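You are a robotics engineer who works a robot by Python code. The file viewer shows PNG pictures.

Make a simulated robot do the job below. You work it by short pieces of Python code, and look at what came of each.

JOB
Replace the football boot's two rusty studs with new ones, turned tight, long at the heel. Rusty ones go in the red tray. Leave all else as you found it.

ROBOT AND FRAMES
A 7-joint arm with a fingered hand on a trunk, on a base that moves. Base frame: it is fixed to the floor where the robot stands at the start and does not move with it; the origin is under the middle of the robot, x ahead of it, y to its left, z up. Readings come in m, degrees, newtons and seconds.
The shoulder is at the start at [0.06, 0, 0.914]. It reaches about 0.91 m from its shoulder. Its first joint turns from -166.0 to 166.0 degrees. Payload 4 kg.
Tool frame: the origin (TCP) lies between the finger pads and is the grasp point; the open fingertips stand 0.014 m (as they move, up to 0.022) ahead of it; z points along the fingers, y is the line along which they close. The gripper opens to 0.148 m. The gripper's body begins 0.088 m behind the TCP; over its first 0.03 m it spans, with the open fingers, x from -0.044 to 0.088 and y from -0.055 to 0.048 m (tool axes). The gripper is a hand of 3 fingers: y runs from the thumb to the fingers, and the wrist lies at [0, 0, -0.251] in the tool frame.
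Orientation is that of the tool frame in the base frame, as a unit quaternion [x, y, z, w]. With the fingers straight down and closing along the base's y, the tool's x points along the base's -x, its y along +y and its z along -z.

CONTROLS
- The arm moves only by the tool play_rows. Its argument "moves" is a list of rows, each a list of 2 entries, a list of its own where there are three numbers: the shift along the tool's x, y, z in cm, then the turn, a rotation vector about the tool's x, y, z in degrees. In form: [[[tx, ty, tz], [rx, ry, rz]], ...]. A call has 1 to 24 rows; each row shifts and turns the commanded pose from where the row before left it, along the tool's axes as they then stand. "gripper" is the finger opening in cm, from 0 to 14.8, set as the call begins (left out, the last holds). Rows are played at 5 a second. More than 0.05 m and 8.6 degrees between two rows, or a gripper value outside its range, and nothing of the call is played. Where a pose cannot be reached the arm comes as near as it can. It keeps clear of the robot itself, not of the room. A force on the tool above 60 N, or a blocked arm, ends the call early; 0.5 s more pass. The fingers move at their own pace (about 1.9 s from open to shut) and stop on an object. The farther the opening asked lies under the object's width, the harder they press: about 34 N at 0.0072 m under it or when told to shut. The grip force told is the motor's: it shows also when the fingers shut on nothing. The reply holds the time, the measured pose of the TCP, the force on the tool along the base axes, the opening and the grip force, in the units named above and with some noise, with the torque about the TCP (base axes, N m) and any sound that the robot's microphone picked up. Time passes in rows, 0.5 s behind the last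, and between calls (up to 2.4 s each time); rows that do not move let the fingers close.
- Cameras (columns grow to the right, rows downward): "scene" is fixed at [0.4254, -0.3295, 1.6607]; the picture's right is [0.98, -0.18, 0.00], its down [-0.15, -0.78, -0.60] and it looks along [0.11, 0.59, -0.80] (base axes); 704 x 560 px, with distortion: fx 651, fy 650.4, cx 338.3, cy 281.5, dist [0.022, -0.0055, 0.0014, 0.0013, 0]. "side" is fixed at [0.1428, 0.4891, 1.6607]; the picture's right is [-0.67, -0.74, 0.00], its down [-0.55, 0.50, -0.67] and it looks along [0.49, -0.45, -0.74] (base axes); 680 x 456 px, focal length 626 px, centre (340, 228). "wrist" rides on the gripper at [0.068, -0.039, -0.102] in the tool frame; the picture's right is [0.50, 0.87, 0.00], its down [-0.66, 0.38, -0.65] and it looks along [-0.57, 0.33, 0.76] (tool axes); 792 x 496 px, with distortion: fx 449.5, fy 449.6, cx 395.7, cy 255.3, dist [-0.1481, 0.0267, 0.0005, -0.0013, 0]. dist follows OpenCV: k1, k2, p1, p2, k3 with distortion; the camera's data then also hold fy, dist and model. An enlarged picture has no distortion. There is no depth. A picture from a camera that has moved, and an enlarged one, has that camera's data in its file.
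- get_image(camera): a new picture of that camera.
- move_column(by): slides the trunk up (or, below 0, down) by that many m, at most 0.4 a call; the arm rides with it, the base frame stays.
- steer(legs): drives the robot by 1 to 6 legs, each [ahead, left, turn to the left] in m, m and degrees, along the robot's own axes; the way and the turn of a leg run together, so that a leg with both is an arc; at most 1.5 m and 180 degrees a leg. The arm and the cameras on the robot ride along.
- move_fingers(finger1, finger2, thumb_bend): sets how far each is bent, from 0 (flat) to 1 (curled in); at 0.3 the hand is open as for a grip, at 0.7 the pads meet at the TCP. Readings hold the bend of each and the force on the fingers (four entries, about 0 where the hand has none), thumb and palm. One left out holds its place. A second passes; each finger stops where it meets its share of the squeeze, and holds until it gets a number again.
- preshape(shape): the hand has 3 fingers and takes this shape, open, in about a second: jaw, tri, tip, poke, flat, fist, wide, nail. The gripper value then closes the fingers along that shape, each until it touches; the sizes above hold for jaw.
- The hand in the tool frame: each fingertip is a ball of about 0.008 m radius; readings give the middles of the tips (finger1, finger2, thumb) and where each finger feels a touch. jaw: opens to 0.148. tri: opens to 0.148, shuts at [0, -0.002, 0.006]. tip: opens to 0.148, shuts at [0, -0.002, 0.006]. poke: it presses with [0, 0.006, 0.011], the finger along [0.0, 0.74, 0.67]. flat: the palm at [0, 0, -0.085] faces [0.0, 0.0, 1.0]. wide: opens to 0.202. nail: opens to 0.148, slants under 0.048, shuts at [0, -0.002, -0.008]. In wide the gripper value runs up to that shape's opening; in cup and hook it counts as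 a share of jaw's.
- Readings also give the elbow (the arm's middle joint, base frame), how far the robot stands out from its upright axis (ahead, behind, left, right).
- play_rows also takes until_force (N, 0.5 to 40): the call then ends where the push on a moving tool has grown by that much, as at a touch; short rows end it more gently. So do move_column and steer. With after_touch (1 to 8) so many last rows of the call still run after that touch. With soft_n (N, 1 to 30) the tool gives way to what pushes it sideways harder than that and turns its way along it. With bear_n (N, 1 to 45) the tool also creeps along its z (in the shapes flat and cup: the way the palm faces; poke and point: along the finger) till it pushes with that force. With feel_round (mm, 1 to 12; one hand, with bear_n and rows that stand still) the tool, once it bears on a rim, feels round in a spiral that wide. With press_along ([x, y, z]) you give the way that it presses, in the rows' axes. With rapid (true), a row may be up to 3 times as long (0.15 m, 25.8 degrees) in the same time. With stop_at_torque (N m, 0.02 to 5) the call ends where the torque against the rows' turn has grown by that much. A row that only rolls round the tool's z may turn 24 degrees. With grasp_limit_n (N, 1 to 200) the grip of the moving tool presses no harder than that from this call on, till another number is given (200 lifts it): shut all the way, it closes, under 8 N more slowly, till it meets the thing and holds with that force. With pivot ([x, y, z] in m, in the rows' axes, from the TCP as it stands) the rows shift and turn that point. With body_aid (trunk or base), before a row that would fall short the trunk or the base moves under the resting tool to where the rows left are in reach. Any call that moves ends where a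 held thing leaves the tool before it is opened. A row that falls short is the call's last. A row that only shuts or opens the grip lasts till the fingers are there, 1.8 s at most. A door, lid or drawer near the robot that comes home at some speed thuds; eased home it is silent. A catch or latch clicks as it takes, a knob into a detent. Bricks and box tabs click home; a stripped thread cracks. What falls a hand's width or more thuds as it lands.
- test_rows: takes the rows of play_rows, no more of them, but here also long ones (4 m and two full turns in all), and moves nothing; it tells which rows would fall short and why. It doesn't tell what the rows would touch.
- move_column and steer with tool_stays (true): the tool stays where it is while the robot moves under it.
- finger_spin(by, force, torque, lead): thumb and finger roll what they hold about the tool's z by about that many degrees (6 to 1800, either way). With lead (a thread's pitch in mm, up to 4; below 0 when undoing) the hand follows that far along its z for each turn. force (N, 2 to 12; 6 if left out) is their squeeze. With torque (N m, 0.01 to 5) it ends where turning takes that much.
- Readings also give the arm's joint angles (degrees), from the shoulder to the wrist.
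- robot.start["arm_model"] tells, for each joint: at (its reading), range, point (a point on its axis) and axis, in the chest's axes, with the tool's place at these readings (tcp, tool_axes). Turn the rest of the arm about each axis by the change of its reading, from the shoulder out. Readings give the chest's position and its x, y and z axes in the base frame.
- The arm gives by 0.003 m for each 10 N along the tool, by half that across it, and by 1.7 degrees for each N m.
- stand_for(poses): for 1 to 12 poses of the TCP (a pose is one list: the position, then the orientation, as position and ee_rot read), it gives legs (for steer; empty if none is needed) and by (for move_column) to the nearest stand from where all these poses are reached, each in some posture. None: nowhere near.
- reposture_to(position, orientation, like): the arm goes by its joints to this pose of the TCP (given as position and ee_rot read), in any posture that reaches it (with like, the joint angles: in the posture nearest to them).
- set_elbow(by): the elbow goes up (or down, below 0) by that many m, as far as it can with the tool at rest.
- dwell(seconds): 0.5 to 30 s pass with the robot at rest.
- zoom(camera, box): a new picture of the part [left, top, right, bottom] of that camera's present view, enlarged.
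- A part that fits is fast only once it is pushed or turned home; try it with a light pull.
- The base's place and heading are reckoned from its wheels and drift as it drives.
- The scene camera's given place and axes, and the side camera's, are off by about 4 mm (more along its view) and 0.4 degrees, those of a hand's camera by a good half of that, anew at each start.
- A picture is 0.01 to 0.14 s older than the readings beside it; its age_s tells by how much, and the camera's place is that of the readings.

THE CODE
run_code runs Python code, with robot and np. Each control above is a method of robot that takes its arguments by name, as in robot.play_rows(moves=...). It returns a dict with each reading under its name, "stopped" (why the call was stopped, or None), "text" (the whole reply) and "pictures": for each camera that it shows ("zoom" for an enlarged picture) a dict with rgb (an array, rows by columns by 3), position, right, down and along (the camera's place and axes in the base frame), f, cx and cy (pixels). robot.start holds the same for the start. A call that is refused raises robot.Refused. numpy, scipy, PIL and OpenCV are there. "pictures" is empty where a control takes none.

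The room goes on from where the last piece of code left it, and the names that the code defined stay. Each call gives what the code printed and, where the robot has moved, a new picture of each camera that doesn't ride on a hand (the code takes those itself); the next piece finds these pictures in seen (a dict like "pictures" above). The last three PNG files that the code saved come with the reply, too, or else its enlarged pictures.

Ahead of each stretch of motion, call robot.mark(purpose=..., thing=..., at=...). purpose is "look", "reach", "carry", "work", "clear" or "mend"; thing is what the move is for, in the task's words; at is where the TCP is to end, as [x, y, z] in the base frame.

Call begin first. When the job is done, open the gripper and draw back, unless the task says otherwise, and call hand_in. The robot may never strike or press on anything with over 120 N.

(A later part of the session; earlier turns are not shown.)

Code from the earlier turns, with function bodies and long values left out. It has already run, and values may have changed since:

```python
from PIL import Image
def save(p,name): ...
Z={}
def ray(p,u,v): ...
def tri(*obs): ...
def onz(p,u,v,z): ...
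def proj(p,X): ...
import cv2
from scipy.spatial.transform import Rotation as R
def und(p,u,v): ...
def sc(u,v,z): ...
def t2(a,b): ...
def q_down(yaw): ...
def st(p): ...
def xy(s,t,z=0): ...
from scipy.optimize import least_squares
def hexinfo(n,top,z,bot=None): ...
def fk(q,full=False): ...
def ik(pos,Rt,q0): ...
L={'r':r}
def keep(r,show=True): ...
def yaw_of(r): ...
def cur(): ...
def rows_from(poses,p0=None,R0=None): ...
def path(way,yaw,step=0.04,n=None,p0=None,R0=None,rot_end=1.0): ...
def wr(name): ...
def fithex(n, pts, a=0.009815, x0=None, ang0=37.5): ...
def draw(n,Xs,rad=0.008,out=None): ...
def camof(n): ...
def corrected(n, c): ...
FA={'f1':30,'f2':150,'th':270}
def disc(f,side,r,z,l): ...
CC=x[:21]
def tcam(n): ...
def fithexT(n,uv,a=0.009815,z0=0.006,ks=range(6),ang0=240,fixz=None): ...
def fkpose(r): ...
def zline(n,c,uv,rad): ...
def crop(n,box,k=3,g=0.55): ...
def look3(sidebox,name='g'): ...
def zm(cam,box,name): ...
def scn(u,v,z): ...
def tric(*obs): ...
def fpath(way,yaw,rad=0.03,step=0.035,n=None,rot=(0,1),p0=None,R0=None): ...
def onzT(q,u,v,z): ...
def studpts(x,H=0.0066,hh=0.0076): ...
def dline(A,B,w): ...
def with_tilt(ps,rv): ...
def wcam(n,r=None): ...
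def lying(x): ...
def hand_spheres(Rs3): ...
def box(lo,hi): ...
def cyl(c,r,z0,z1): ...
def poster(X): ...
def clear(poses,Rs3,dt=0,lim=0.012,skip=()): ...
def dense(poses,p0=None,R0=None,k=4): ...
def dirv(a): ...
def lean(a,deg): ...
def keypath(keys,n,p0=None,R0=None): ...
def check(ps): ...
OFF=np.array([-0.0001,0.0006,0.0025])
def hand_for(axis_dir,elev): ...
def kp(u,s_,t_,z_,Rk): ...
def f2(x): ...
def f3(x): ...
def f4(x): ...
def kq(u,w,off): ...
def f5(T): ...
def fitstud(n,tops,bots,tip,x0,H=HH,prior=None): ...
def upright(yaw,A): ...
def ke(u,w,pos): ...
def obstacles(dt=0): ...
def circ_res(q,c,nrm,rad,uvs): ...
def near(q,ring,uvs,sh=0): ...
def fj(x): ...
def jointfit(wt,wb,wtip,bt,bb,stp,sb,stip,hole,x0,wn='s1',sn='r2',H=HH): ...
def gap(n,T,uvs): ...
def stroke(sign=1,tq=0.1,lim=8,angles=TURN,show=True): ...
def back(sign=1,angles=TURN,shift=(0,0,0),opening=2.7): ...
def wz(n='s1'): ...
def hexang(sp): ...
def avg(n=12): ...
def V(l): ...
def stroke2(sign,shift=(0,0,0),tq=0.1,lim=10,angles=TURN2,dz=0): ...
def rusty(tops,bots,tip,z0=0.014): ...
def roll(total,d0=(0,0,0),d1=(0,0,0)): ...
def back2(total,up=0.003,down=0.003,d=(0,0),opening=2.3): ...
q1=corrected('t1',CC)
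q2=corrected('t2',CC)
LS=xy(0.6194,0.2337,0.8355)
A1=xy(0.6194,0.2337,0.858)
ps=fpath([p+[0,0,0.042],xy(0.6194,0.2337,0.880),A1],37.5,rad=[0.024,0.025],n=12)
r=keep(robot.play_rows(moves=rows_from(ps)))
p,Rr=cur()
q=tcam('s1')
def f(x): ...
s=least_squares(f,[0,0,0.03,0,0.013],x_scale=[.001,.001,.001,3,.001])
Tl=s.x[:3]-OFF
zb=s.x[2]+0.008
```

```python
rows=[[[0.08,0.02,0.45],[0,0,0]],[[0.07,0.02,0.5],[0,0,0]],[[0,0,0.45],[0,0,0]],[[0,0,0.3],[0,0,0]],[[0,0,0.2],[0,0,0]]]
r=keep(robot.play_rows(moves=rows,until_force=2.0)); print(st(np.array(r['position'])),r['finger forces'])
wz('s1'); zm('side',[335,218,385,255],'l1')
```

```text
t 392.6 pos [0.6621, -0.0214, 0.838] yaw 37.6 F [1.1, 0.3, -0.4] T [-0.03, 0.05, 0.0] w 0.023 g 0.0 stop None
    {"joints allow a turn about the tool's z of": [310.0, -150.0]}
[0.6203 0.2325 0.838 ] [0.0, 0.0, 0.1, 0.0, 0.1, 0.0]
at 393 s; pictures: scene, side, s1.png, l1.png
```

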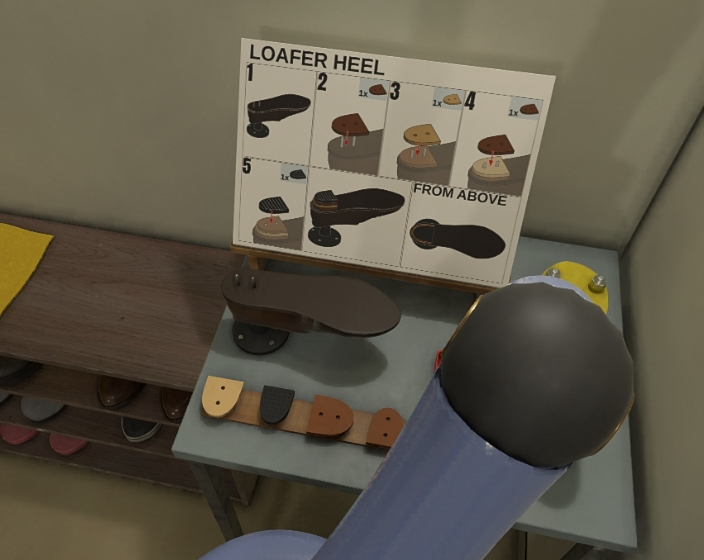

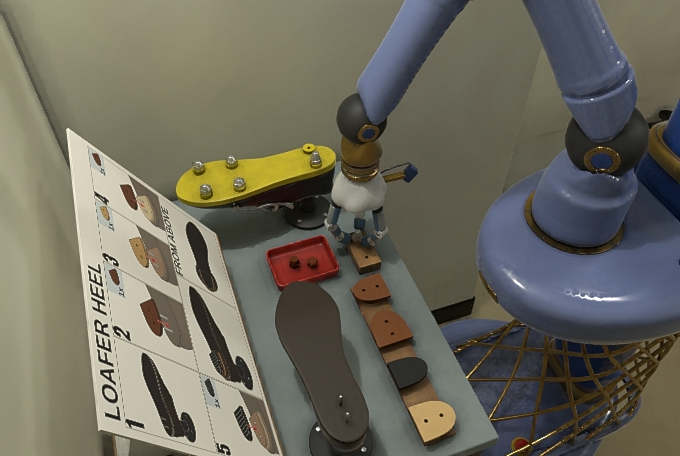

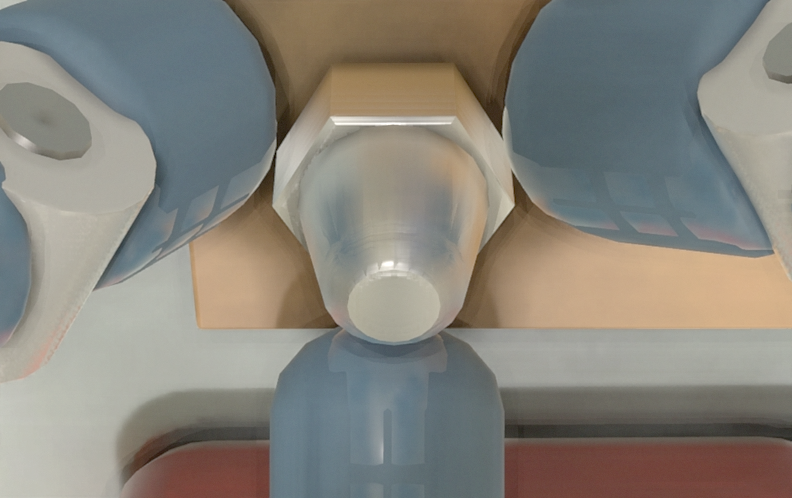

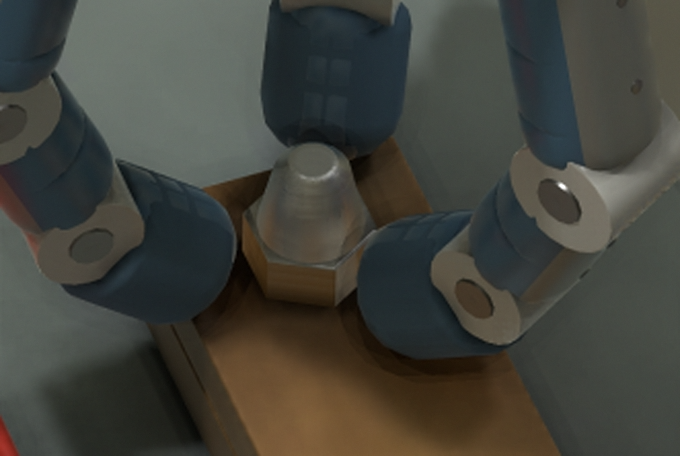

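```python
def longfit(tops,bots,tip,z0=0.008,H=0.0127):
    q=tcam('s1')
    def f(x):
        top,bot,tp,_=studpts(np.r_[x[:3],0,0,x[3]],H,0.008)
        return np.concatenate(near(q,top,V(tops))+near(q,bot,V(bots))+[proj(q,tp)-np.array(tip,float)])
    s=min([least_squares(f,[0,0,z0,k],x_scale=[.001,.001,.001,3]) for k in (-30,-15,0,15)],key=lambda s:s.cost)
    print('upright fit T',s.x[:3]-OFF,'hexang',round(hexang(s.x[3]),1),np.round(s.fun,1))
    T,A,sp,res=fitstud('s1',V(tops),V(bots),np.array(tip,float),[0,0,z0],H=[H,0.008]); print('free fit T',T,'A',A,res)
    return s.x[:3]-OFF,T,A
Tl,_,_=longfit([(330,116),(457,116),(515,205),(272,205)],[(331,63),(454,62)],(393,307))
```

```text
upright fit T [ 0.0011 -0.001   0.0075] hexang 37.6 [-0.4  0.1 -0.  -0.2  0.2  1.1 -1.2  1.5  0.9 -0.6 -0.4  0.2  0.9 -1.9]
free fit T [ 0.0009 -0.0009  0.008 ] A [ 0.0155 -0.0044  0.9999] [-0.4  0.7 -0.4  0.4 -0.1  0.4 -0.6  0.9  1.2 -1.2 -0.3 -0.5  0.4 -0.9]
at 393 s; pictures: none, as the robot has not moved
```

```python
robot.mark(purpose='reach',thing='long new stud',at=[0.6618,-0.0218,0.8365])
r=keep(robot.play_rows(moves=[[[0.05,-0.06,0.1],[0,0,0]],[[0,0,0],[0,0,0]]],gripper=0,grasp_limit_n=5)); print(r['finger forces'],r['fingertips'])
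wz('sa')
robot.mark(purpose='carry',thing='long new stud',at=[0.7975,-0.028,0.959])
if min(r['finger forces'][i] for i in (0,1,4))>1.0:
    r=keep(robot.play_rows(moves=[[[0,0,-0.4],[0,0,0]],[[0,0,-0.6],[0,0,0]]])); print(r['finger forces'],r['fingertips'])
wz('s1'); zm('side',[335,218,385,255],'l1')
```

```text
t 393.4 pos [0.6632, -0.0218, 0.8381] yaw 37.6 F [-1.0, -0.9, -0.6] T [0.02, 0.01, -0.02] w 0.0168 g 5.2 stop None
    {'touch': [[0.0091, 0.0053, 0.0075], [-0.0078, 0.0057, 0.0079], [0.0, -0.0089, 0.0082]], "joints allow a turn about the tool's z of": [310.0, -150.0]}
[2.8, 3.0, 0.0, 0.0, 2.7, 0.1] [[0.0143, 0.0078, 0.0062], [-0.0144, 0.0082, 0.0057], [-0.0002, -0.0158, 0.0051]]
t 394.3 pos [0.6631, -0.0229, 0.8463] yaw 37.5 F [0.5, -0.4, -1.1] T [0.04, -0.01, -0.02] w 0.0161 g 5.3 stop None
    {'touch': [[0.0089, 0.0047, 0.0077], [-0.0079, 0.0061, 0.0081], [0.0005, -0.0096, 0.0084]], "joints allow a turn about the tool's z of": [310.0, -150.0]}
[3.4, 3.7, 0.1, 0.1, 3.2, 0.0] [[0.0141, 0.0078, 0.0053], [-0.0131, 0.0086, 0.0054], [-0.0002, -0.0158, 0.0051]]
at 394 s; pictures: scene, side, sa.png, s1.png, l1.png
```

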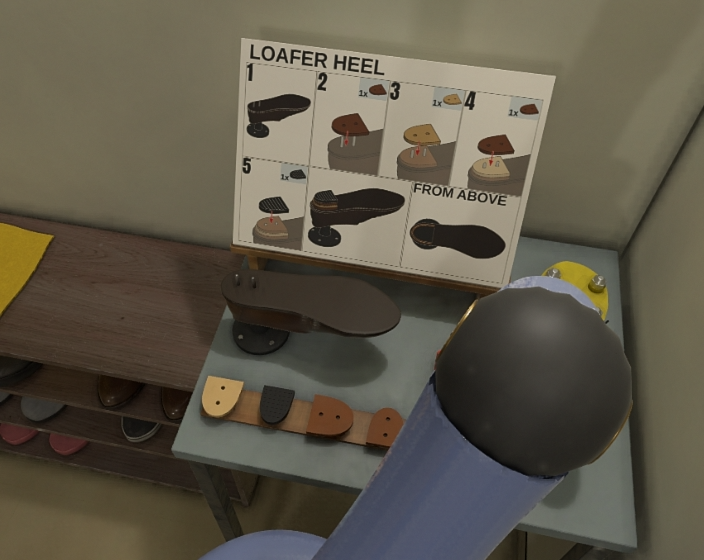

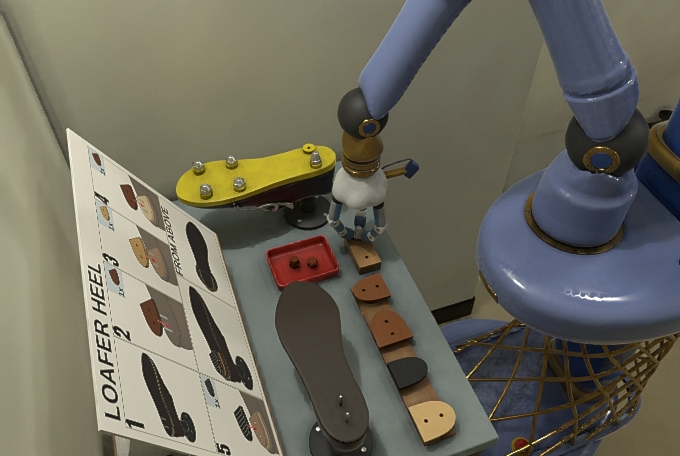

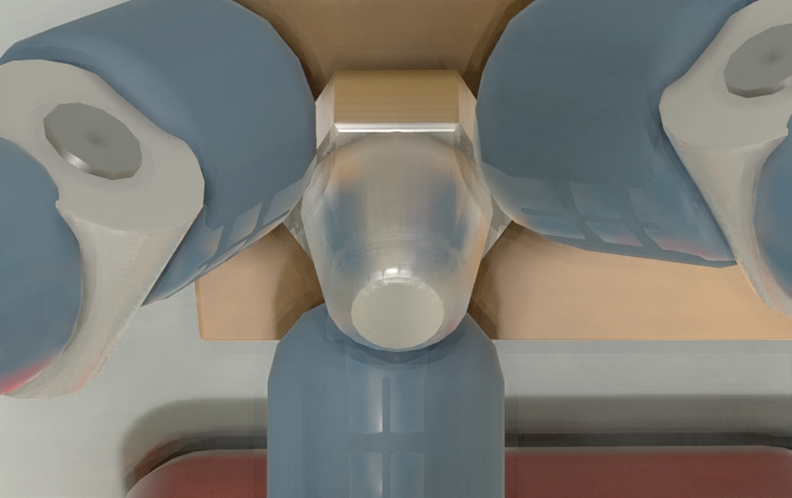

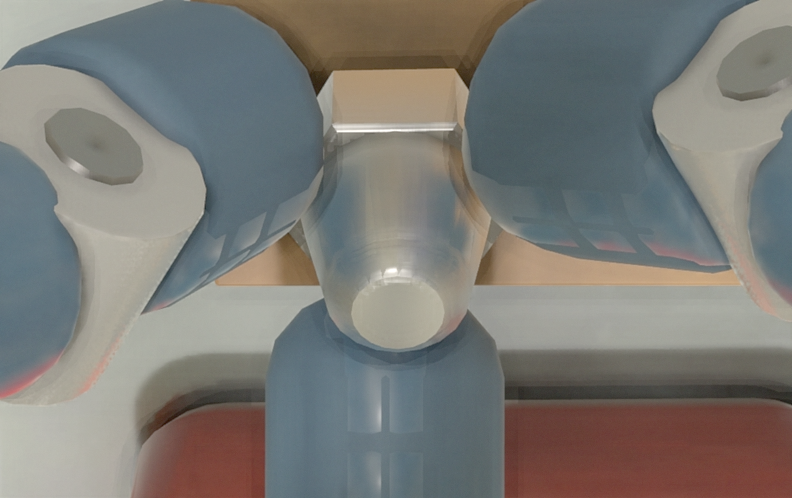

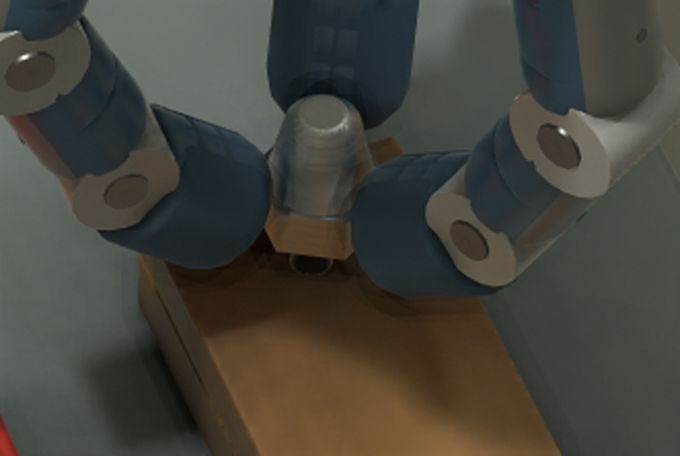

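```python
Tl,_,_=longfit([(332,123),(458,123)],[(333,70),(455,69)],(398,315))
p,Rr=cur(); SOCK=np.array([0.7978,-0.0283])
Rt=R.from_quat(q_down(-50)); Tin=np.array([0.0006,-0.0002,0])
G=np.r_[SOCK,0.968]-Rt.apply(Tin)
ps=fpath([xy(0.622,0.236,1.0),np.r_[G[:2],1.0],G],-50,rad=[0.06,0.026],n=20,rot=(0.25,0.88))
check(ps); clear(dense(ps),0.0155,dt=0.001,lim=0.02,skip=('long','longC','longT'))
print(np.round([np.r_[st(q[0]),yaw_of({'ee_rot':q[1].as_quat()})] for q in ps],3))
```

```text
upright fit T [ 0.0012 -0.0008  0.0066] hexang 38.1 [-1.   1.4  1.1 -0.1  0.2  0.   0.6 -0.4 -0.9 -0.9]
free fit T [ 0.0011 -0.0008  0.0067] A [-0.0021 -0.0092  1.    ] [-0.6  1.1  1.3  0.3 -0.3 -0.4 -0.1 -0.2 -0.4 -0.8]
max step 1.85 6.94 every row is in reach
{'block': (np.float64(12.4), 'f10', 0), 'heelL': (np.float64(17.4), 'f10', 79), 'heelLt': (np.float64(19.7), 'f10', 79), 'bootR': (np.float64(19.7), 'f10', 79), 'bootH': (np.float64(19.7), 'f10', 79), 'heelLc': (np.float64(19.9), 'f10', 79)}
[[  0.622   0.232   0.853  37.45 ]
 [  0.622   0.232   0.863  37.45 ]
 [  0.622   0.232   0.874  37.45 ]
 [  0.622   0.233   0.887  37.45 ]
 [  0.622   0.233   0.902  37.45 ]
 [  0.622   0.234   0.918  30.509]
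 [  0.622   0.234   0.935  23.569]
 [  0.623   0.235   0.953  16.628]
 [  0.627   0.237   0.971   9.688]
 [  0.637   0.241   0.986   2.747]
 [  0.652   0.246   0.995  -4.193]
 [  0.669   0.251   0.999 -11.134]
 [  0.686   0.257   1.    -18.074]
 [  0.702   0.262   1.    -25.014]
 [  0.717   0.267   1.    -31.955]
 [  0.731   0.272   0.999 -38.895]
 [  0.742   0.276   0.994 -45.836]
 [  0.748   0.277   0.984 -50.   ]
 [  0.749   0.278   0.975 -50.   ]
 [  0.749   0.278   0.968 -50.   ]]
at 394 s; pictures: scene, side
```

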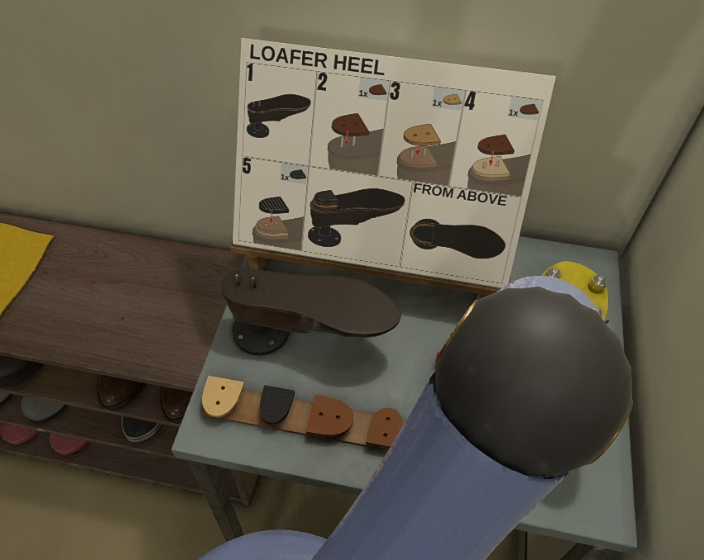

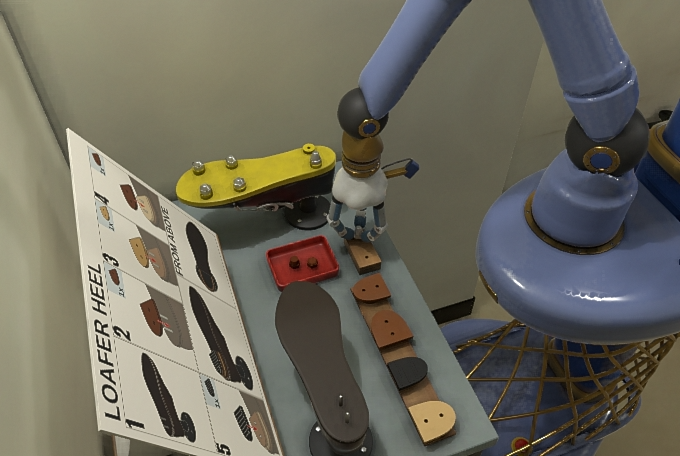

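```python
robot.mark(purpose='carry',thing='long new stud',at=[0.7975,-0.028,0.959])
r=keep(robot.play_rows(moves=rows_from(ps))); print(r['finger forces'],r['fingertips'],r.get('heard'))
zm('wrist',[330,145,470,275],'s1'); Image.fromarray(crop('s1',(0,0,2000,2000),1,0.8)).save('s1.png'); zm('side',[288,126,332,160],'r2'); Image.fromarray(crop('r2',(0,0,2000,2000),1,0.7)).save('r2.png')
```

```text
t 397.4 pos [0.7203, -0.0213, 1.0011] yaw -14.5 F [-0.4, 1.0, -0.4] T [0.02, 0.01, 0.03] w 0.0054 g 0.1 stop stopped in row 14: the held thing left the tool; the commanded pose is now the measured one
    {"joints allow a turn about the tool's z of": [210.0, -190.0], 'stopped in row 14': 'the held thing left the tool; the commanded pose is now the measured one'}
[0.0, 0.0, 0.1, 0.0, 0.0, 0.0] [[0.0083, 0.0068, 0.0059], [-0.0081, 0.0053, 0.0061], [-0.0004, -0.0102, 0.0063]] None
at 397 s; pictures: scene, side, s1.png, r2.png
```

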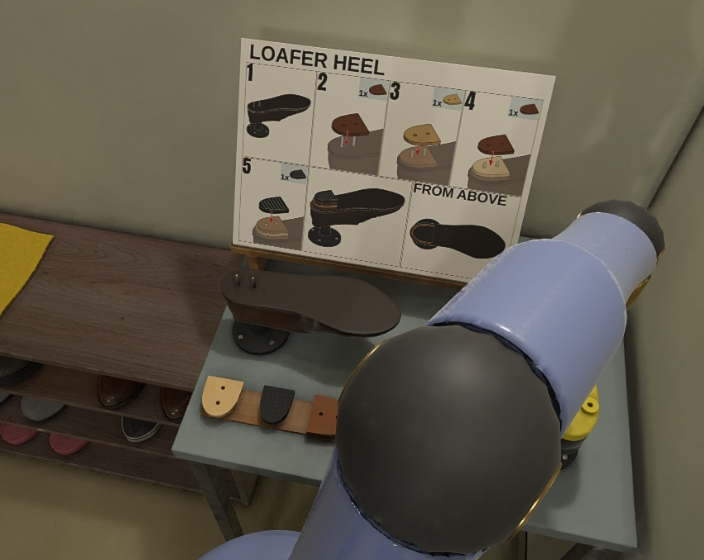

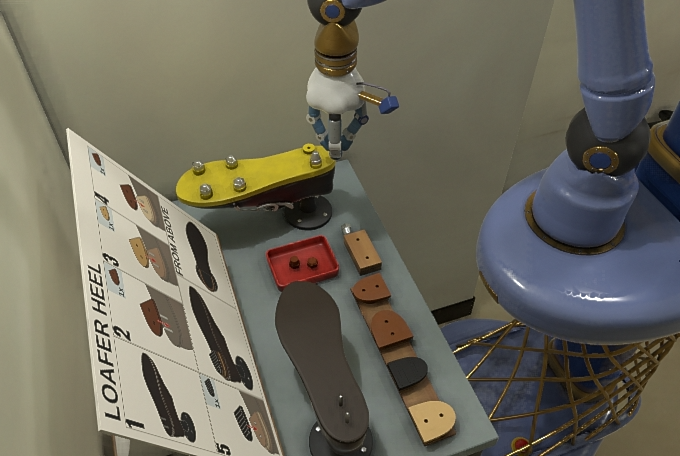

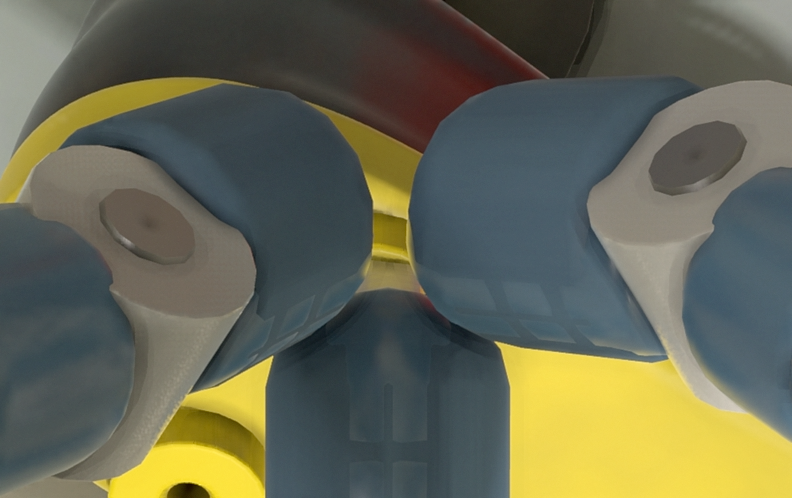

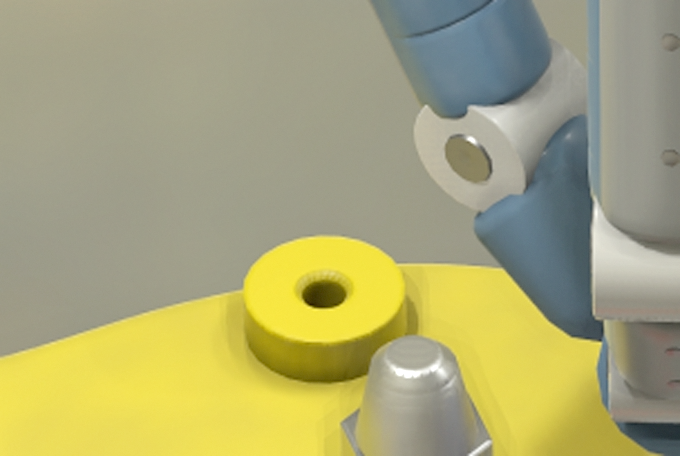

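```python
print(L['r']['text'])
zm('side',[300,195,400,275],'t2'); zm('side',[333,218,365,242],'l1'); Image.fromarray(crop('l1',(0,0,2000,2000),1,0.7)).save('l1.png'); wr('w14')
```

```text
clock: 397.4
position: [0.7203, -0.0213, 1.0011]
ee_rot: [0.126, 0.992, -0.001, -0.001]
ft_force: [-0.4, 1.0, -0.4]
torque: [0.02, 0.01, 0.03]
width: 0.0054
grip_force: 0.1
shape: tip
bend: [0.69, 0.69, 0.69]
finger forces: [0.0, 0.0, 0.1, 0.0, 0.0, 0.0]
fingertips: [[0.0083, 0.0068, 0.0059], [-0.0081, 0.0053, 0.0061], [-0.0004, -0.0102, 0.0063]]
joint angles: [45.8, 12.5, 17.8, 110.5, -4.4, 57.8, -33.6]
elbow: [0.5019, -0.2182, 1.3932]
joints allow a turn about the tool's z of: [210.0, -190.0]
trunk travel left (down, up): [-0.507, 0.083]
robot x, y, heading: [0.3861, -0.3225, 68.2]
stands out: [0.458, 0.307, 0.329, 0.293]
chest position: [0.3857, -0.3218, 1.0715]
chest axes: [[0.3751, 0.927, 0.0001], [-0.927, 0.3751, -0.0002], [-0.0002, 0.0, 1.0]]
stopped in row 14: the held thing left the tool; the commanded pose is now the measured one
at 397 s; pictures: t2.png, l1.png, w14.png
```

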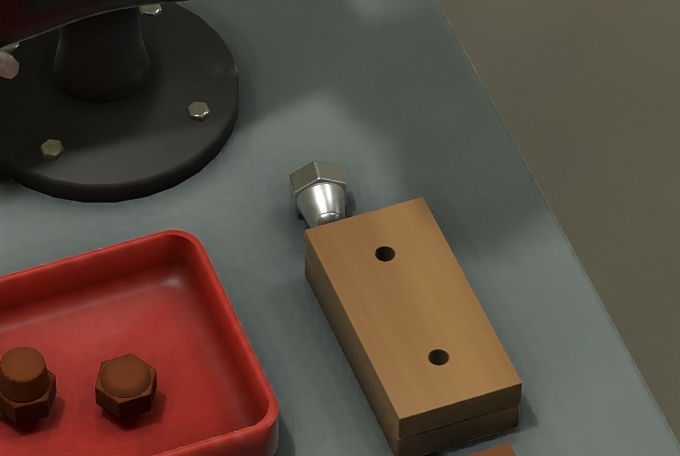

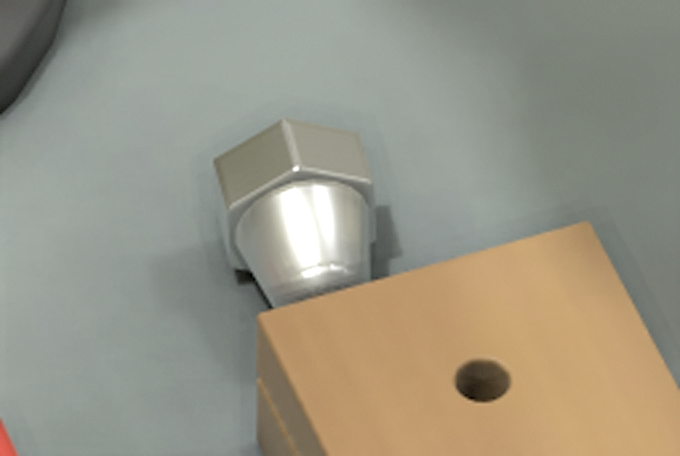

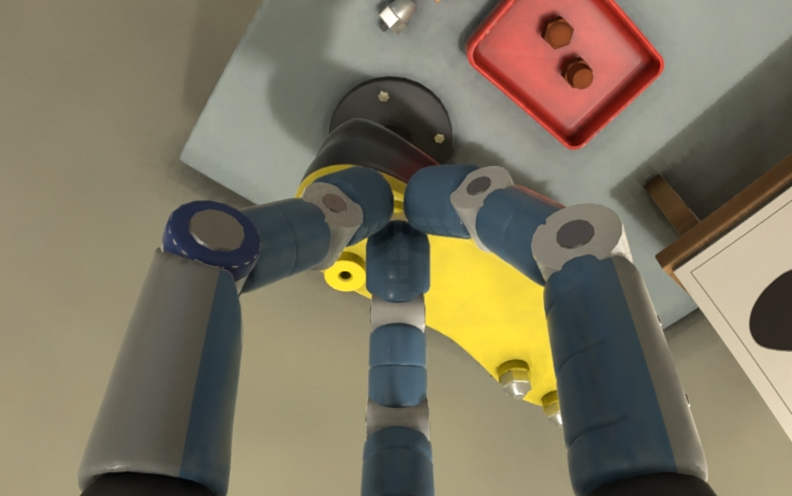

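```python
import linecache
ks=sorted([k for k in linecache.cache if str(k).startswith('code')],key=lambda k:int(''.join(c for c in k if c.isdigit())))
print(ks[:3],ks[-3:],len(ks))
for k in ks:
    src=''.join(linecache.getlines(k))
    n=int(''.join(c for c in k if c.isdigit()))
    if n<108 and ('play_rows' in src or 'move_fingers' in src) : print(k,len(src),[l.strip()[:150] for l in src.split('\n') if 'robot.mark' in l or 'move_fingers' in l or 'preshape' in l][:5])
```

```text
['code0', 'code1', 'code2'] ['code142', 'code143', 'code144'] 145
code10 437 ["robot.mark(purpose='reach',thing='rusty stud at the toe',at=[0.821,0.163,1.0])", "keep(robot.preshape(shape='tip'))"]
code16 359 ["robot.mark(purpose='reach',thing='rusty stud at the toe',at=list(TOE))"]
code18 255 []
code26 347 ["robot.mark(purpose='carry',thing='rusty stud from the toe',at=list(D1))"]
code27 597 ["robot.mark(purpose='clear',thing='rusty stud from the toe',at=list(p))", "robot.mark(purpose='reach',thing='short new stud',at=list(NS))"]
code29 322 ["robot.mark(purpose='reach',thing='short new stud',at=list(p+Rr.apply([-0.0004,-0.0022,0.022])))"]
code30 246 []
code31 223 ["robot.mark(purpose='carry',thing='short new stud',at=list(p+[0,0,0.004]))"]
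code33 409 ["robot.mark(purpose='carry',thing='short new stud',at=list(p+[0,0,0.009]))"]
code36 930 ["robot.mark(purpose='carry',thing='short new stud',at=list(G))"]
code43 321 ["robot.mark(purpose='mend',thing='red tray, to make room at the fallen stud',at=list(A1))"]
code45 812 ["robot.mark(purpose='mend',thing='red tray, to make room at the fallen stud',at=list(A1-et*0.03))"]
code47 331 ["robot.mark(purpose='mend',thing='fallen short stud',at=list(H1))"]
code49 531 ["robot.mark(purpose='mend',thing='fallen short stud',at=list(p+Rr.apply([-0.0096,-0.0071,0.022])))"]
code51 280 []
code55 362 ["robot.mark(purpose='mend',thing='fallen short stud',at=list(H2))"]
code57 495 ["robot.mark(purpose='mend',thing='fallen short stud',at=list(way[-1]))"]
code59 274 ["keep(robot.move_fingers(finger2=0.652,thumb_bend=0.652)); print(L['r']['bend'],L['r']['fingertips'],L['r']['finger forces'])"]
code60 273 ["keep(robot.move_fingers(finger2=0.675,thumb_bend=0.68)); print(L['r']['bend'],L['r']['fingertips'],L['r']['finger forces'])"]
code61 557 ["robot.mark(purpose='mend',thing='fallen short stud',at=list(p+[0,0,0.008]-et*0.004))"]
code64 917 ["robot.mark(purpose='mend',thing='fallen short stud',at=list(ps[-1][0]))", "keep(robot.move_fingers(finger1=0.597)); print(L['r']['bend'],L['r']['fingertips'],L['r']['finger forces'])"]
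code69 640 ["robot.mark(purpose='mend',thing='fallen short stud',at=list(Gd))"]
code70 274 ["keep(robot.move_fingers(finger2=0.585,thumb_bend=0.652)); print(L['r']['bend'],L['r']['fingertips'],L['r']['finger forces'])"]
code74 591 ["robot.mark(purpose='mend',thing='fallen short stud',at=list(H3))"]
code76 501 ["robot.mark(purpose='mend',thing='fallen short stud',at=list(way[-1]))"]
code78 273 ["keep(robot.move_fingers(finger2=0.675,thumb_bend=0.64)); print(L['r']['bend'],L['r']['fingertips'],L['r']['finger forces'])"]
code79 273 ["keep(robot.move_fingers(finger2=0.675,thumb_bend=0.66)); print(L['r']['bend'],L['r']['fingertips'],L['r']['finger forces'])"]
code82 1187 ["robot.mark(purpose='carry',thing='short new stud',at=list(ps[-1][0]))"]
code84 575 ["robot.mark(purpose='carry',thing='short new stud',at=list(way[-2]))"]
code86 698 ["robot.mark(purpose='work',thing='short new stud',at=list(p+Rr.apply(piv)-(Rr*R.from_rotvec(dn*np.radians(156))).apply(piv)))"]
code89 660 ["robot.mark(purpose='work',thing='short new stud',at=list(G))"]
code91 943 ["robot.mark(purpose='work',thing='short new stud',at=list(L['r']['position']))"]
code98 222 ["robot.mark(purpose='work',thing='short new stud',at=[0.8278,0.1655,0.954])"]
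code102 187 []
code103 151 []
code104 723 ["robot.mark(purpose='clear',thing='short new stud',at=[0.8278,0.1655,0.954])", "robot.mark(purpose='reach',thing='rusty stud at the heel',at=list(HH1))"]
at 397 s; pictures: none, as the robot has not moved
```

```python
zm('wrist',[355,0,455,62],'s1'); Image.fromarray(crop('s1',(0,0,2000,2000),1,0.8)).save('s1.png'); RS1=L['r']
zm('side',[333,218,365,242],'l1'); Image.fromarray(crop('l1',(200,100,420,320),3,0.7)).save('l1.png')
zm('side',[300,195,400,275],'t2')
```

```text
at 397 s; pictures: s1.png, l1.png, t2.png
```

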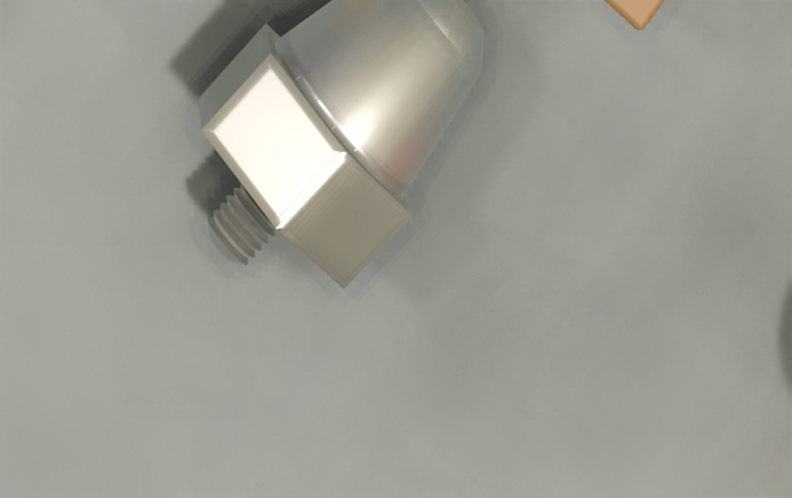

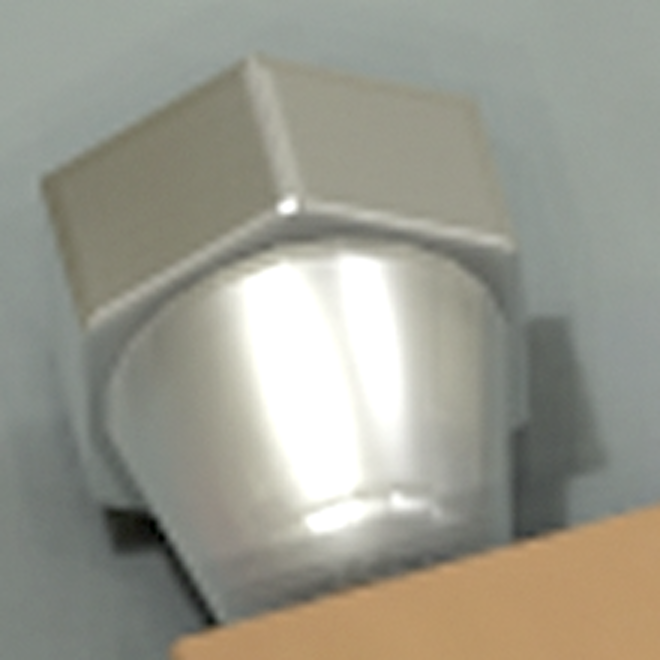

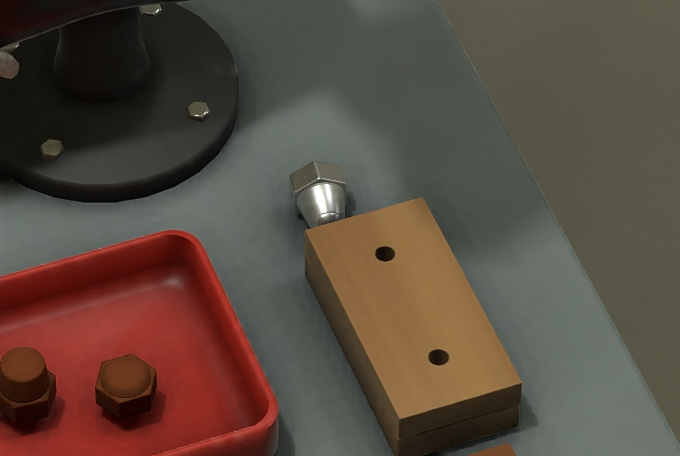

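```python
qw=wcam('s1',RS1); qs=corrected('l1',CC)
side_obs=[(+.004,(42,183)),(+.004,(255,55)),(+.004,(477,97)),(-.004,(88,330)),(-.004,(292,203)),(-.004,(515,243)),(-.004,(100,503)),(-.004,(527,425))]
side_obs=[(d,np.array([200+u/3,100+v/3])) for d,(u,v) in side_obs]
wr_obs=[(+.004,(203,131)),(+.004,(279,230)),(+.004,(344,288)),(-.004,(272,55)),(-.004,(347,151)),(-.004,(412,215)),(+.004,(199,99)),(-.004,(267,24))]
def resid(q,x,obs):
    ax,c=lying(x); return np.concatenate([min([proj(q,c(k,d))-np.array(uv) for k in range(6)],key=np.linalg.norm) for d,uv in obs])
x0=np.r_[xy(0.665,0.243,0.8085),-30,0,0]
for nm,q,obs in (('side',qs,side_obs),('wrist',qw,wr_obs)):
    best=None
    for s_ in (0.66,0.665,0.67):
      for t_ in (0.238,0.243,0.248):
        for k in (-20,0,20):
            s=least_squares(lambda x:np.r_[resid(q,x,obs),(x[2]-0.8085)/0.0002],np.r_[xy(s_,t_,0.8085),-30,0,k],x_scale=[.001,.001,.001,3,3,3])
            if best is None or s.cost<best.cost: best=s
    x=best.x; print(nm,st(x[:3]),'thread dir',(x[3]+22.4)%360,'elev',x[4],'spin',x[5],np.round(best.fun,1))
    if nm=='side': xL=x
print('block corner wrist',st(onz(qw,640,30,0.82)))
q2=corrected('t2',CC)
for n,uv,z in [('blkBR',(305,230),0.82),('blkFR',(423,197),0.82),('blkFL',(522,385),0.82),('blkBL',(399,419),0.82),('hole',(385,254),0.82),('hole2',(438,357),0.82),('plate',(110,189),0.806),('plate',(200,157),0.806),('plate',(238,80),0.806),('plate',(30,175),0.806),('edge',(440,0),0.8),('edge',(678,440),0.8),('trayFR',(192,237),0.8195)]: print(n,st(onz(q2,*uv,z)))
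```

```text
side [0.6592 0.2402 0.8085] thread dir 49.07641306308758 elev 76.67783848858483 spin 66.16974610327841 [-0.9 -0.7 -1.2 -0.9 -0.2  0.1 -1.2  0.1  1.2 -0.4  1.5  1.4 -1.4  1.
  2.2 -0.7 -0.2]
wrist [0.6607 0.2408 0.8083] thread dir 351.99429233379163 elev 0.7818550148232688 spin 3.9318449817994 [-1.5 -0.2 -1.5 -0.9  1.8  2.  -0.9 -2.4  1.   1.5  3.   1.5 -0.7  0.2
 -1.  -1.3 -1. ]
block corner wrist [0.6357 0.2546 0.82  ]
blkBR [0.6352 0.2537 0.82  ]
blkFR [0.6354 0.214  0.82  ]
blkFL [0.5548 0.2139 0.82  ]
blkBL [0.5554 0.2533 0.82  ]
hole [0.6174 0.2338 0.82  ]
hole2 [0.5735 0.2336 0.82  ]
plate [0.6846 0.302  0.806 ]
plate [0.6878 0.2704 0.806 ]
plate [0.7159 0.2474 0.806 ]
plate [0.6992 0.3243 0.806 ]
edge [0.733  0.1687 0.8   ]
edge [0.5332 0.1705 0.8   ]
trayFR [0.645  0.2876 0.8195]
at 397 s; pictures: none, as the robot has not moved
```

```python
LSc=xy(0.660,0.2405,0.8085)
_ob4=obstacles
def obstacles(dt=0):
    o=_ob4(dt)
    for k in ('long','longC','longT'): o.pop(k)
    o['block']=box([0.555,0.2138,0.8],[0.6354,0.2537,0.8203]); o['plate']=cyl((0.727,0.287),0.044,0.8,0.807); o['post']=cyl((0.727,0.287),0.018,0.8,0.87)
    o['table']=box([0.22,0.168,0.7],[0.84,0.66,0.7997]); o['strip']=box([0.24,0.222,0.8],[0.537,0.29,0.826])
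    return o
def pairpose(free,tipdir,al,C,Rp=0.019):
    a={'th':-67.6,'f1':172.4,'f2':52.4}[free]; ang=np.radians(FA[free]+180)
    pin=np.array([np.cos(ang),np.sin(ang),0])*Rp*0.5+[0,0,0.006]
    Rg=lean(tipdir,al)*R.from_quat(q_down(tipdir+180-a)); return C-Rg.apply(pin),Rg
for free,Rs in (('th',[0.0215,0.0215,0.014]),('f1',[0.014,0.0215,0.0215]),('f2',[0.0215,0.014,0.0215])):
    for al in (10,15,20,25,30,35,40,45):
        print(free,al,end=' '); clear([pairpose(free,172,al,LSc+[0,0,0.0012])],Rs,dt=0.001,lim=0.006)
```

```text
th 10 {'table': (np.float64(0.5), 'f10', 0), 'trayF': (np.float64(1.0), 'f20', 0), 'trayR': (np.float64(1.0), 'f20', 0), 'block': (np.float64(-0.1), 'f10', 0), 'bootR': (np.float64(-5.6), 'palm', 0), 'bootH': (np.float64(-14.2), 'th1', 0)}
th 15 {'table': (np.float64(0.4), 'f10', 0), 'trayF': (np.float64(0.6), 'f20', 0), 'trayR': (np.float64(0.6), 'f20', 0), 'block': (np.float64(-1.3), 'f10', 0), 'bootR': (np.float64(0.8), 'palm', 0), 'bootH': (np.float64(-11.9), 'th1', 0)}
th 20 {'table': (np.float64(0.3), 'f10', 0), 'trayF': (np.float64(-0.2), 'f21', 0), 'trayR': (np.float64(-0.2), 'f21', 0), 'block': (np.float64(-2.3), 'f10', 0), 'bootH': (np.float64(-8.8), 'th1', 0)}
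th 25 {'table': (np.float64(0.2), 'f10', 0), 'trayF': (np.float64(-1.3), 'f21', 0), 'trayR': (np.float64(-1.1), 'f21', 0), 'block': (np.float64(-3.4), 'f11', 0), 'bootH': (np.float64(-5.2), 'th1', 0)}
th 30 {'table': (np.float64(0.1), 'f10', 0), 'trayF': (np.float64(-2.3), 'f21', 0), 'trayR': (np.float64(-1.7), 'f21', 0), 'block': (np.float64(-4.6), 'f11', 0), 'bootH': (np.float64(-0.9), 'th1', 0)}
th 35 {'table': (np.float64(-0.0), 'f10', 0), 'trayF': (np.float64(-3.0), 'f21', 0), 'trayR': (np.float64(-1.9), 'f21', 0), 'block': (np.float64(-5.3), 'f11', 0), 'bootH': (np.float64(3.8), 'th1', 0)}
th 40 {'table': (np.float64(-0.1), 'f10', 0), 'trayF': (np.float64(-4.9), 'f21', 0), 'trayR': (np.float64(-1.6), 'f21', 0), 'block': (np.float64(-5.5), 'f11', 0)}
th 45 {'table': (np.float64(-0.2), 'f10', 0), 'trayF': (np.float64(-6.4), 'f21', 0), 'trayR': (np.float64(-1.2), 'f21', 0), 'block': (np.float64(-5.6), 'f11', 0)}
f1 10 {'table': (np.float64(0.5), 'f20', 0), 'block': (np.float64(-0.1), 'f20', 0), 'bootR': (np.float64(-20.1), 'cam', 0), 'heelL': (np.float64(1.7), 'cam', 0), 'bootH': (np.float64(-12.2), 'f11', 0)}
f1 15 {'table': (np.float64(0.4), 'f20', 0), 'block': (np.float64(-1.3), 'f20', 0), 'bootR': (np.float64(-16.1), 'cam', 0), 'bootH': (np.float64(-9.6), 'f11', 0)}
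f1 20 {'table': (np.float64(0.3), 'f20', 0), 'trayF': (np.float64(5.5), 'th1', 0), 'trayR': (np.float64(5.6), 'th1', 0), 'block': (np.float64(-2.3), 'f20', 0), 'bootR': (np.float64(-7.5), 'cam', 0), 'bootH': (np.float64(-6.4), 'f11', 0)}
f1 25 {'table': (np.float64(0.2), 'f20', 0), 'trayF': (np.float64(4.2), 'th1', 0), 'trayR': (np.float64(4.5), 'th1', 0), 'block': (np.float64(-3.4), 'f21', 0), 'bootR': (np.float64(3.0), 'cam', 0), 'bootH': (np.float64(-2.7), 'f11', 0)}
f1 30 {'table': (np.float64(0.1), 'f20', 0), 'trayF': (np.float64(2.7), 'th1', 0), 'trayR': (np.float64(3.6), 'th1', 0), 'block': (np.float64(-4.6), 'f21', 0), 'bootH': (np.float64(1.2), 'f11', 0)}
f1 35 {'table': (np.float64(-0.0), 'f20', 0), 'trayF': (np.float64(0.6), 'th1', 0), 'trayR': (np.float64(3.0), 'th1', 0), 'block': (np.float64(-5.3), 'f21', 0), 'bootH': (np.float64(4.2), 'f11', 0)}
f1 40 {'table': (np.float64(-0.1), 'f20', 0), 'trayF': (np.float64(-1.6), 'th1', 0), 'trayR': (np.float64(2.7), 'th1', 0), 'block': (np.float64(-5.5), 'f21', 0)}
f1 45 {'table': (np.float64(-0.2), 'f20', 0), 'trayF': (np.float64(-4.0), 'th1', 0), 'trayR': (np.float64(2.7), 'th1', 0), 'block': (np.float64(-5.6), 'f21', 0)}
f2 10 {'table': (np.float64(0.5), 'f10', 0), 'trayF': (np.float64(1.0), 'f10', 0), 'trayR': (np.float64(1.0), 'f10', 0), 'block': (np.float64(3.9), 'th0', 0), 'bootR': (np.float64(-5.6), 'palm', 0), 'bootH': (np.float64(-12.2), 'f21', 0)}
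f2 15 {'table': (np.float64(0.4), 'f10', 0), 'trayF': (np.float64(0.6), 'f10', 0), 'trayR': (np.float64(0.6), 'f10', 0), 'block': (np.float64(2.2), 'th0', 0), 'bootR': (np.float64(0.8), 'palm', 0), 'bootH': (np.float64(-9.6), 'f21', 0)}
f2 20 {'table': (np.float64(0.3), 'f10', 0), 'trayF': (np.float64(-0.2), 'f11', 0), 'trayR': (np.float64(-0.2), 'f11', 0), 'block': (np.float64(0.3), 'th0', 0), 'bootH': (np.float64(-6.4), 'f21', 0)}
f2 25 {'table': (np.float64(0.2), 'f10', 0), 'trayF': (np.float64(-1.3), 'f11', 0), 'trayR': (np.float64(-1.1), 'f11', 0), 'block': (np.float64(-1.6), 'th0', 0), 'bootH': (np.float64(-2.7), 'f21', 0)}
f2 30 {'table': (np.float64(0.1), 'f10', 0), 'trayF': (np.float64(-2.3), 'f11', 0), 'trayR': (np.float64(-1.7), 'f11', 0), 'block': (np.float64(-3.5), 'th0', 0), 'bootH': (np.float64(1.2), 'f21', 0)}
f2 35 {'table': (np.float64(-0.0), 'f10', 0), 'trayF': (np.float64(-3.0), 'f11', 0), 'trayR': (np.float64(-1.9), 'f11', 0), 'block': (np.float64(-5.4), 'th0', 0), 'bootH': (np.float64(4.2), 'f21', 0)}
f2 40 {'table': (np.float64(-0.1), 'f10', 0), 'trayF': (np.float64(-4.9), 'f11', 0), 'trayR': (np.float64(-1.6), 'f11', 0), 'block': (np.float64(-7.2), 'th0', 0)}
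f2 45 {'table': (np.float64(-0.2), 'f10', 0), 'trayF': (np.float64(-6.4), 'f11', 0), 'trayR': (np.float64(-1.2), 'f11', 0), 'block': (np.float64(-8.5), 'th0', 0), 'strip': (np.float64(-1.1), 'cam', 0)}
at 397 s; pictures: none, as the robot has not moved
```

```python
SK=np.r_[SOCK,0.9406]
def placepose(free,ldir,ga,C,Rp=0.018):
    a={'th':-67.6,'f1':172.4,'f2':52.4}[free]; ang=np.radians(FA[free]+180)
    pin=np.array([np.cos(ang),np.sin(ang),0])*Rp*0.5+[0,0,0.006]
    Rg=lean(ldir,ga)*R.from_quat(q_down(ldir-a)); return C-Rg.apply(pin),Rg
Pk=pairpose('th',172,30,LSc+[0,0,0.001])
def trial(ps):
    t=robot.test_rows(moves=rows_from(ps))['text']; return t
print(trial([(Pk[0]+[0,0,0.15],Pk[1]),Pk])[:600])
for ld in (-70,-80,-90,-105,-120):
    for ga in (60,):
        Pl=placepose('th',ld,ga,SK+[0,0,0.007])
        t=trial([(Pk[0]+[0,0,0.15],Pk[1]),Pk,(Pk[0]+[0,0,0.12],Pk[1]),(Pl[0]+[0,0,0.03],Pl[1]),Pl])
        print(ld,ga,'wrist',st(Pl[0]+Pl[1].apply([0,0,-0.251])),t.split('\nfingertips')[0][:400])
print(robot.start['arm_model'])
```

```text
every row is in reach
fingertips at the last pose, as now bent (base frame): [[0.7, -0.04, 0.81], [0.709, -0.025, 0.811], [0.717, -0.039, 0.818]]
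-70 60 wrist [0.826  0.0645 1.0683] every row is in reach
-80 60 wrist [0.7878 0.0542 1.0683] every row is in reach
-90 60 wrist [0.7484 0.0508 1.0683] every row is in reach
-105 60 wrist [0.6896 0.0585 1.0683] every row is in reach
-120 60 wrist [0.6349 0.0812 1.0683] would fall short: row 4, 5 (row 4: joint 4 at its end (1 is at the shoulder); short by 0.013 m and 23.0 degrees; the last pose is in reach with the trunk moved by -0.15 m; with body_aid the robot looks for a place from which the rows are in reach)
{'at': [-46.56, -4.94, 6.28, 69.74, 0.6, 115.16, -36.94], 'range': [[-164.0, 164.0], [-84.0, 118.0], [-147.0, 147.0], [2.0, 147.0], [-164.0, 164.0], [-115.0, 115.0], [-172.0, 172.0]], 'point': [[0.06, -0.0001, -0.1617], [0.06, -0.0001, 0.0002], [0.054, -0.0064, 0.1008], [0.0621, 0.0078, 0.3387], [0.1087, 0.0705, 0.4157], [0.2283, 0.2296, 0.5092], [0.2283, 0.2296, 0.4392]], 'axis': [[0.0, 0.0001, -1.0], [-0.726, 0.6877, 0.0001], [-0.0592, -0.0626, 0.9963], [-0.7966, 0.6045, -0.0093], [0.5439, 0.7234, 0.4253], [-0.7993, 0.6009, 0.0001], [0.0, 0.0002, -1.0]], 'slides': [False, False, False, False, False, False, False], 'tcp': [0.2283, 0.2296, 0.2586], 'tool_axes': [[-1.0, 0.0, 0.0], [0.0, 1.0, 0.0002], [0.0, 0.0002, -1.0]]}
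at 397 s; pictures: scene, side
```

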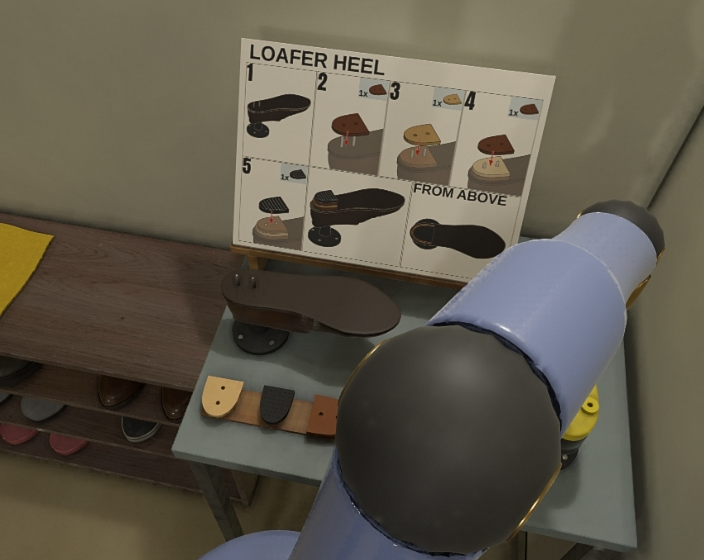

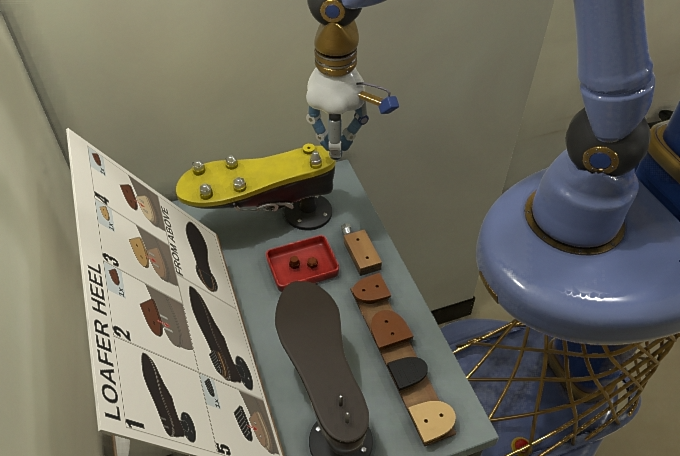

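```python
print([ (k,camof(k) if isinstance(k,str) else None) for k in Z.keys()][:80])
zm('wrist',[270,60,470,200],'h1'); Image.fromarray(crop('h1',(0,0,2000,2000),1,0.55)).save('h1.png')
zm('side',[270,135,370,235],'h2'); 
def overlay(n,q,zs,out,c=(0.727,0.265),rad=0.039):
    im=crop(n,(0,0,2000,2000),1,0.55).copy()
    for z,col in zip(zs,[(255,0,0),(0,255,0),(0,255,255),(255,0,255)]):
        pts=np.array([proj(q,xy(c[0]+rad*np.cos(a),c[1]+rad*np.sin(a),z)) for a in np.radians(np.arange(150,391,5))]).astype(np.int32)
        cv2.polylines(im,[pts],False,col,1)
    Image.fromarray(im).save(out)
overlay('h1',wcam('h1'),[0.933,0.90,0.876,0.86],'h1.png'); overlay('h2',corrected('h2',CC),[0.933,0.90,0.876,0.86],'h2.png')
```

```text
[('a1', 0), ('a2', 0), ('a3', 0), ('b1', 1), ('b2', 1), ('b3', 1), ('a4', 0), ('b4', 1), ('c1', 0), ('c2', 1), ('c3', 0), ('d1', 0), ('d2', 0), ('d3', 0), ('w1', 2), ('e1', 2), ('e2', 0), ('e3', 1), ('e4', 2), ('e5', 2), ('e6', 2), ('e7', 2), ('e4c', 2), ('e2c', 2), ('e3c', 2), ('f1', 2), ('f2', 1), ('f3', 0), ('g1', 2), ('g2', 1), ('g3', 0), ('g4', 1), ('g5', 2), ('g6', 0), ('scene0', 0), ('side0', 1), ('w2', 2), ('i2', 1), ('i3', 1), ('w3', 2), ('j1', 2), ('j2', 1), ('k1', 2), ('k2', 1), ('l1', 1), ('w4', 2), ('l2', 2), ('l3', 2), ('l4', 2), ('l5', 1), ('n1', 2), ('n2', 1), ('o1', 1), ('o2', 1), ('w5', 2), ('o3', 2), ('p1', 0), ('p2', 1), ('p3', 2), ('w6', 2), ('r2', 1), ('r3', 1), ('w7', 2), ('w8', 2), ('s1', 2), ('t1', 1), ('t2', 1), ('w9', 2), ('s0', 2), ('s2', 2), ('u1', 1), ('w10', 2), ('w11', 2), ('w12', 2), ('r4', 0), ('sa', 2), ('w13', 2), ('w14', 2)]
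at 397 s; pictures: h1.png, h2.png
```

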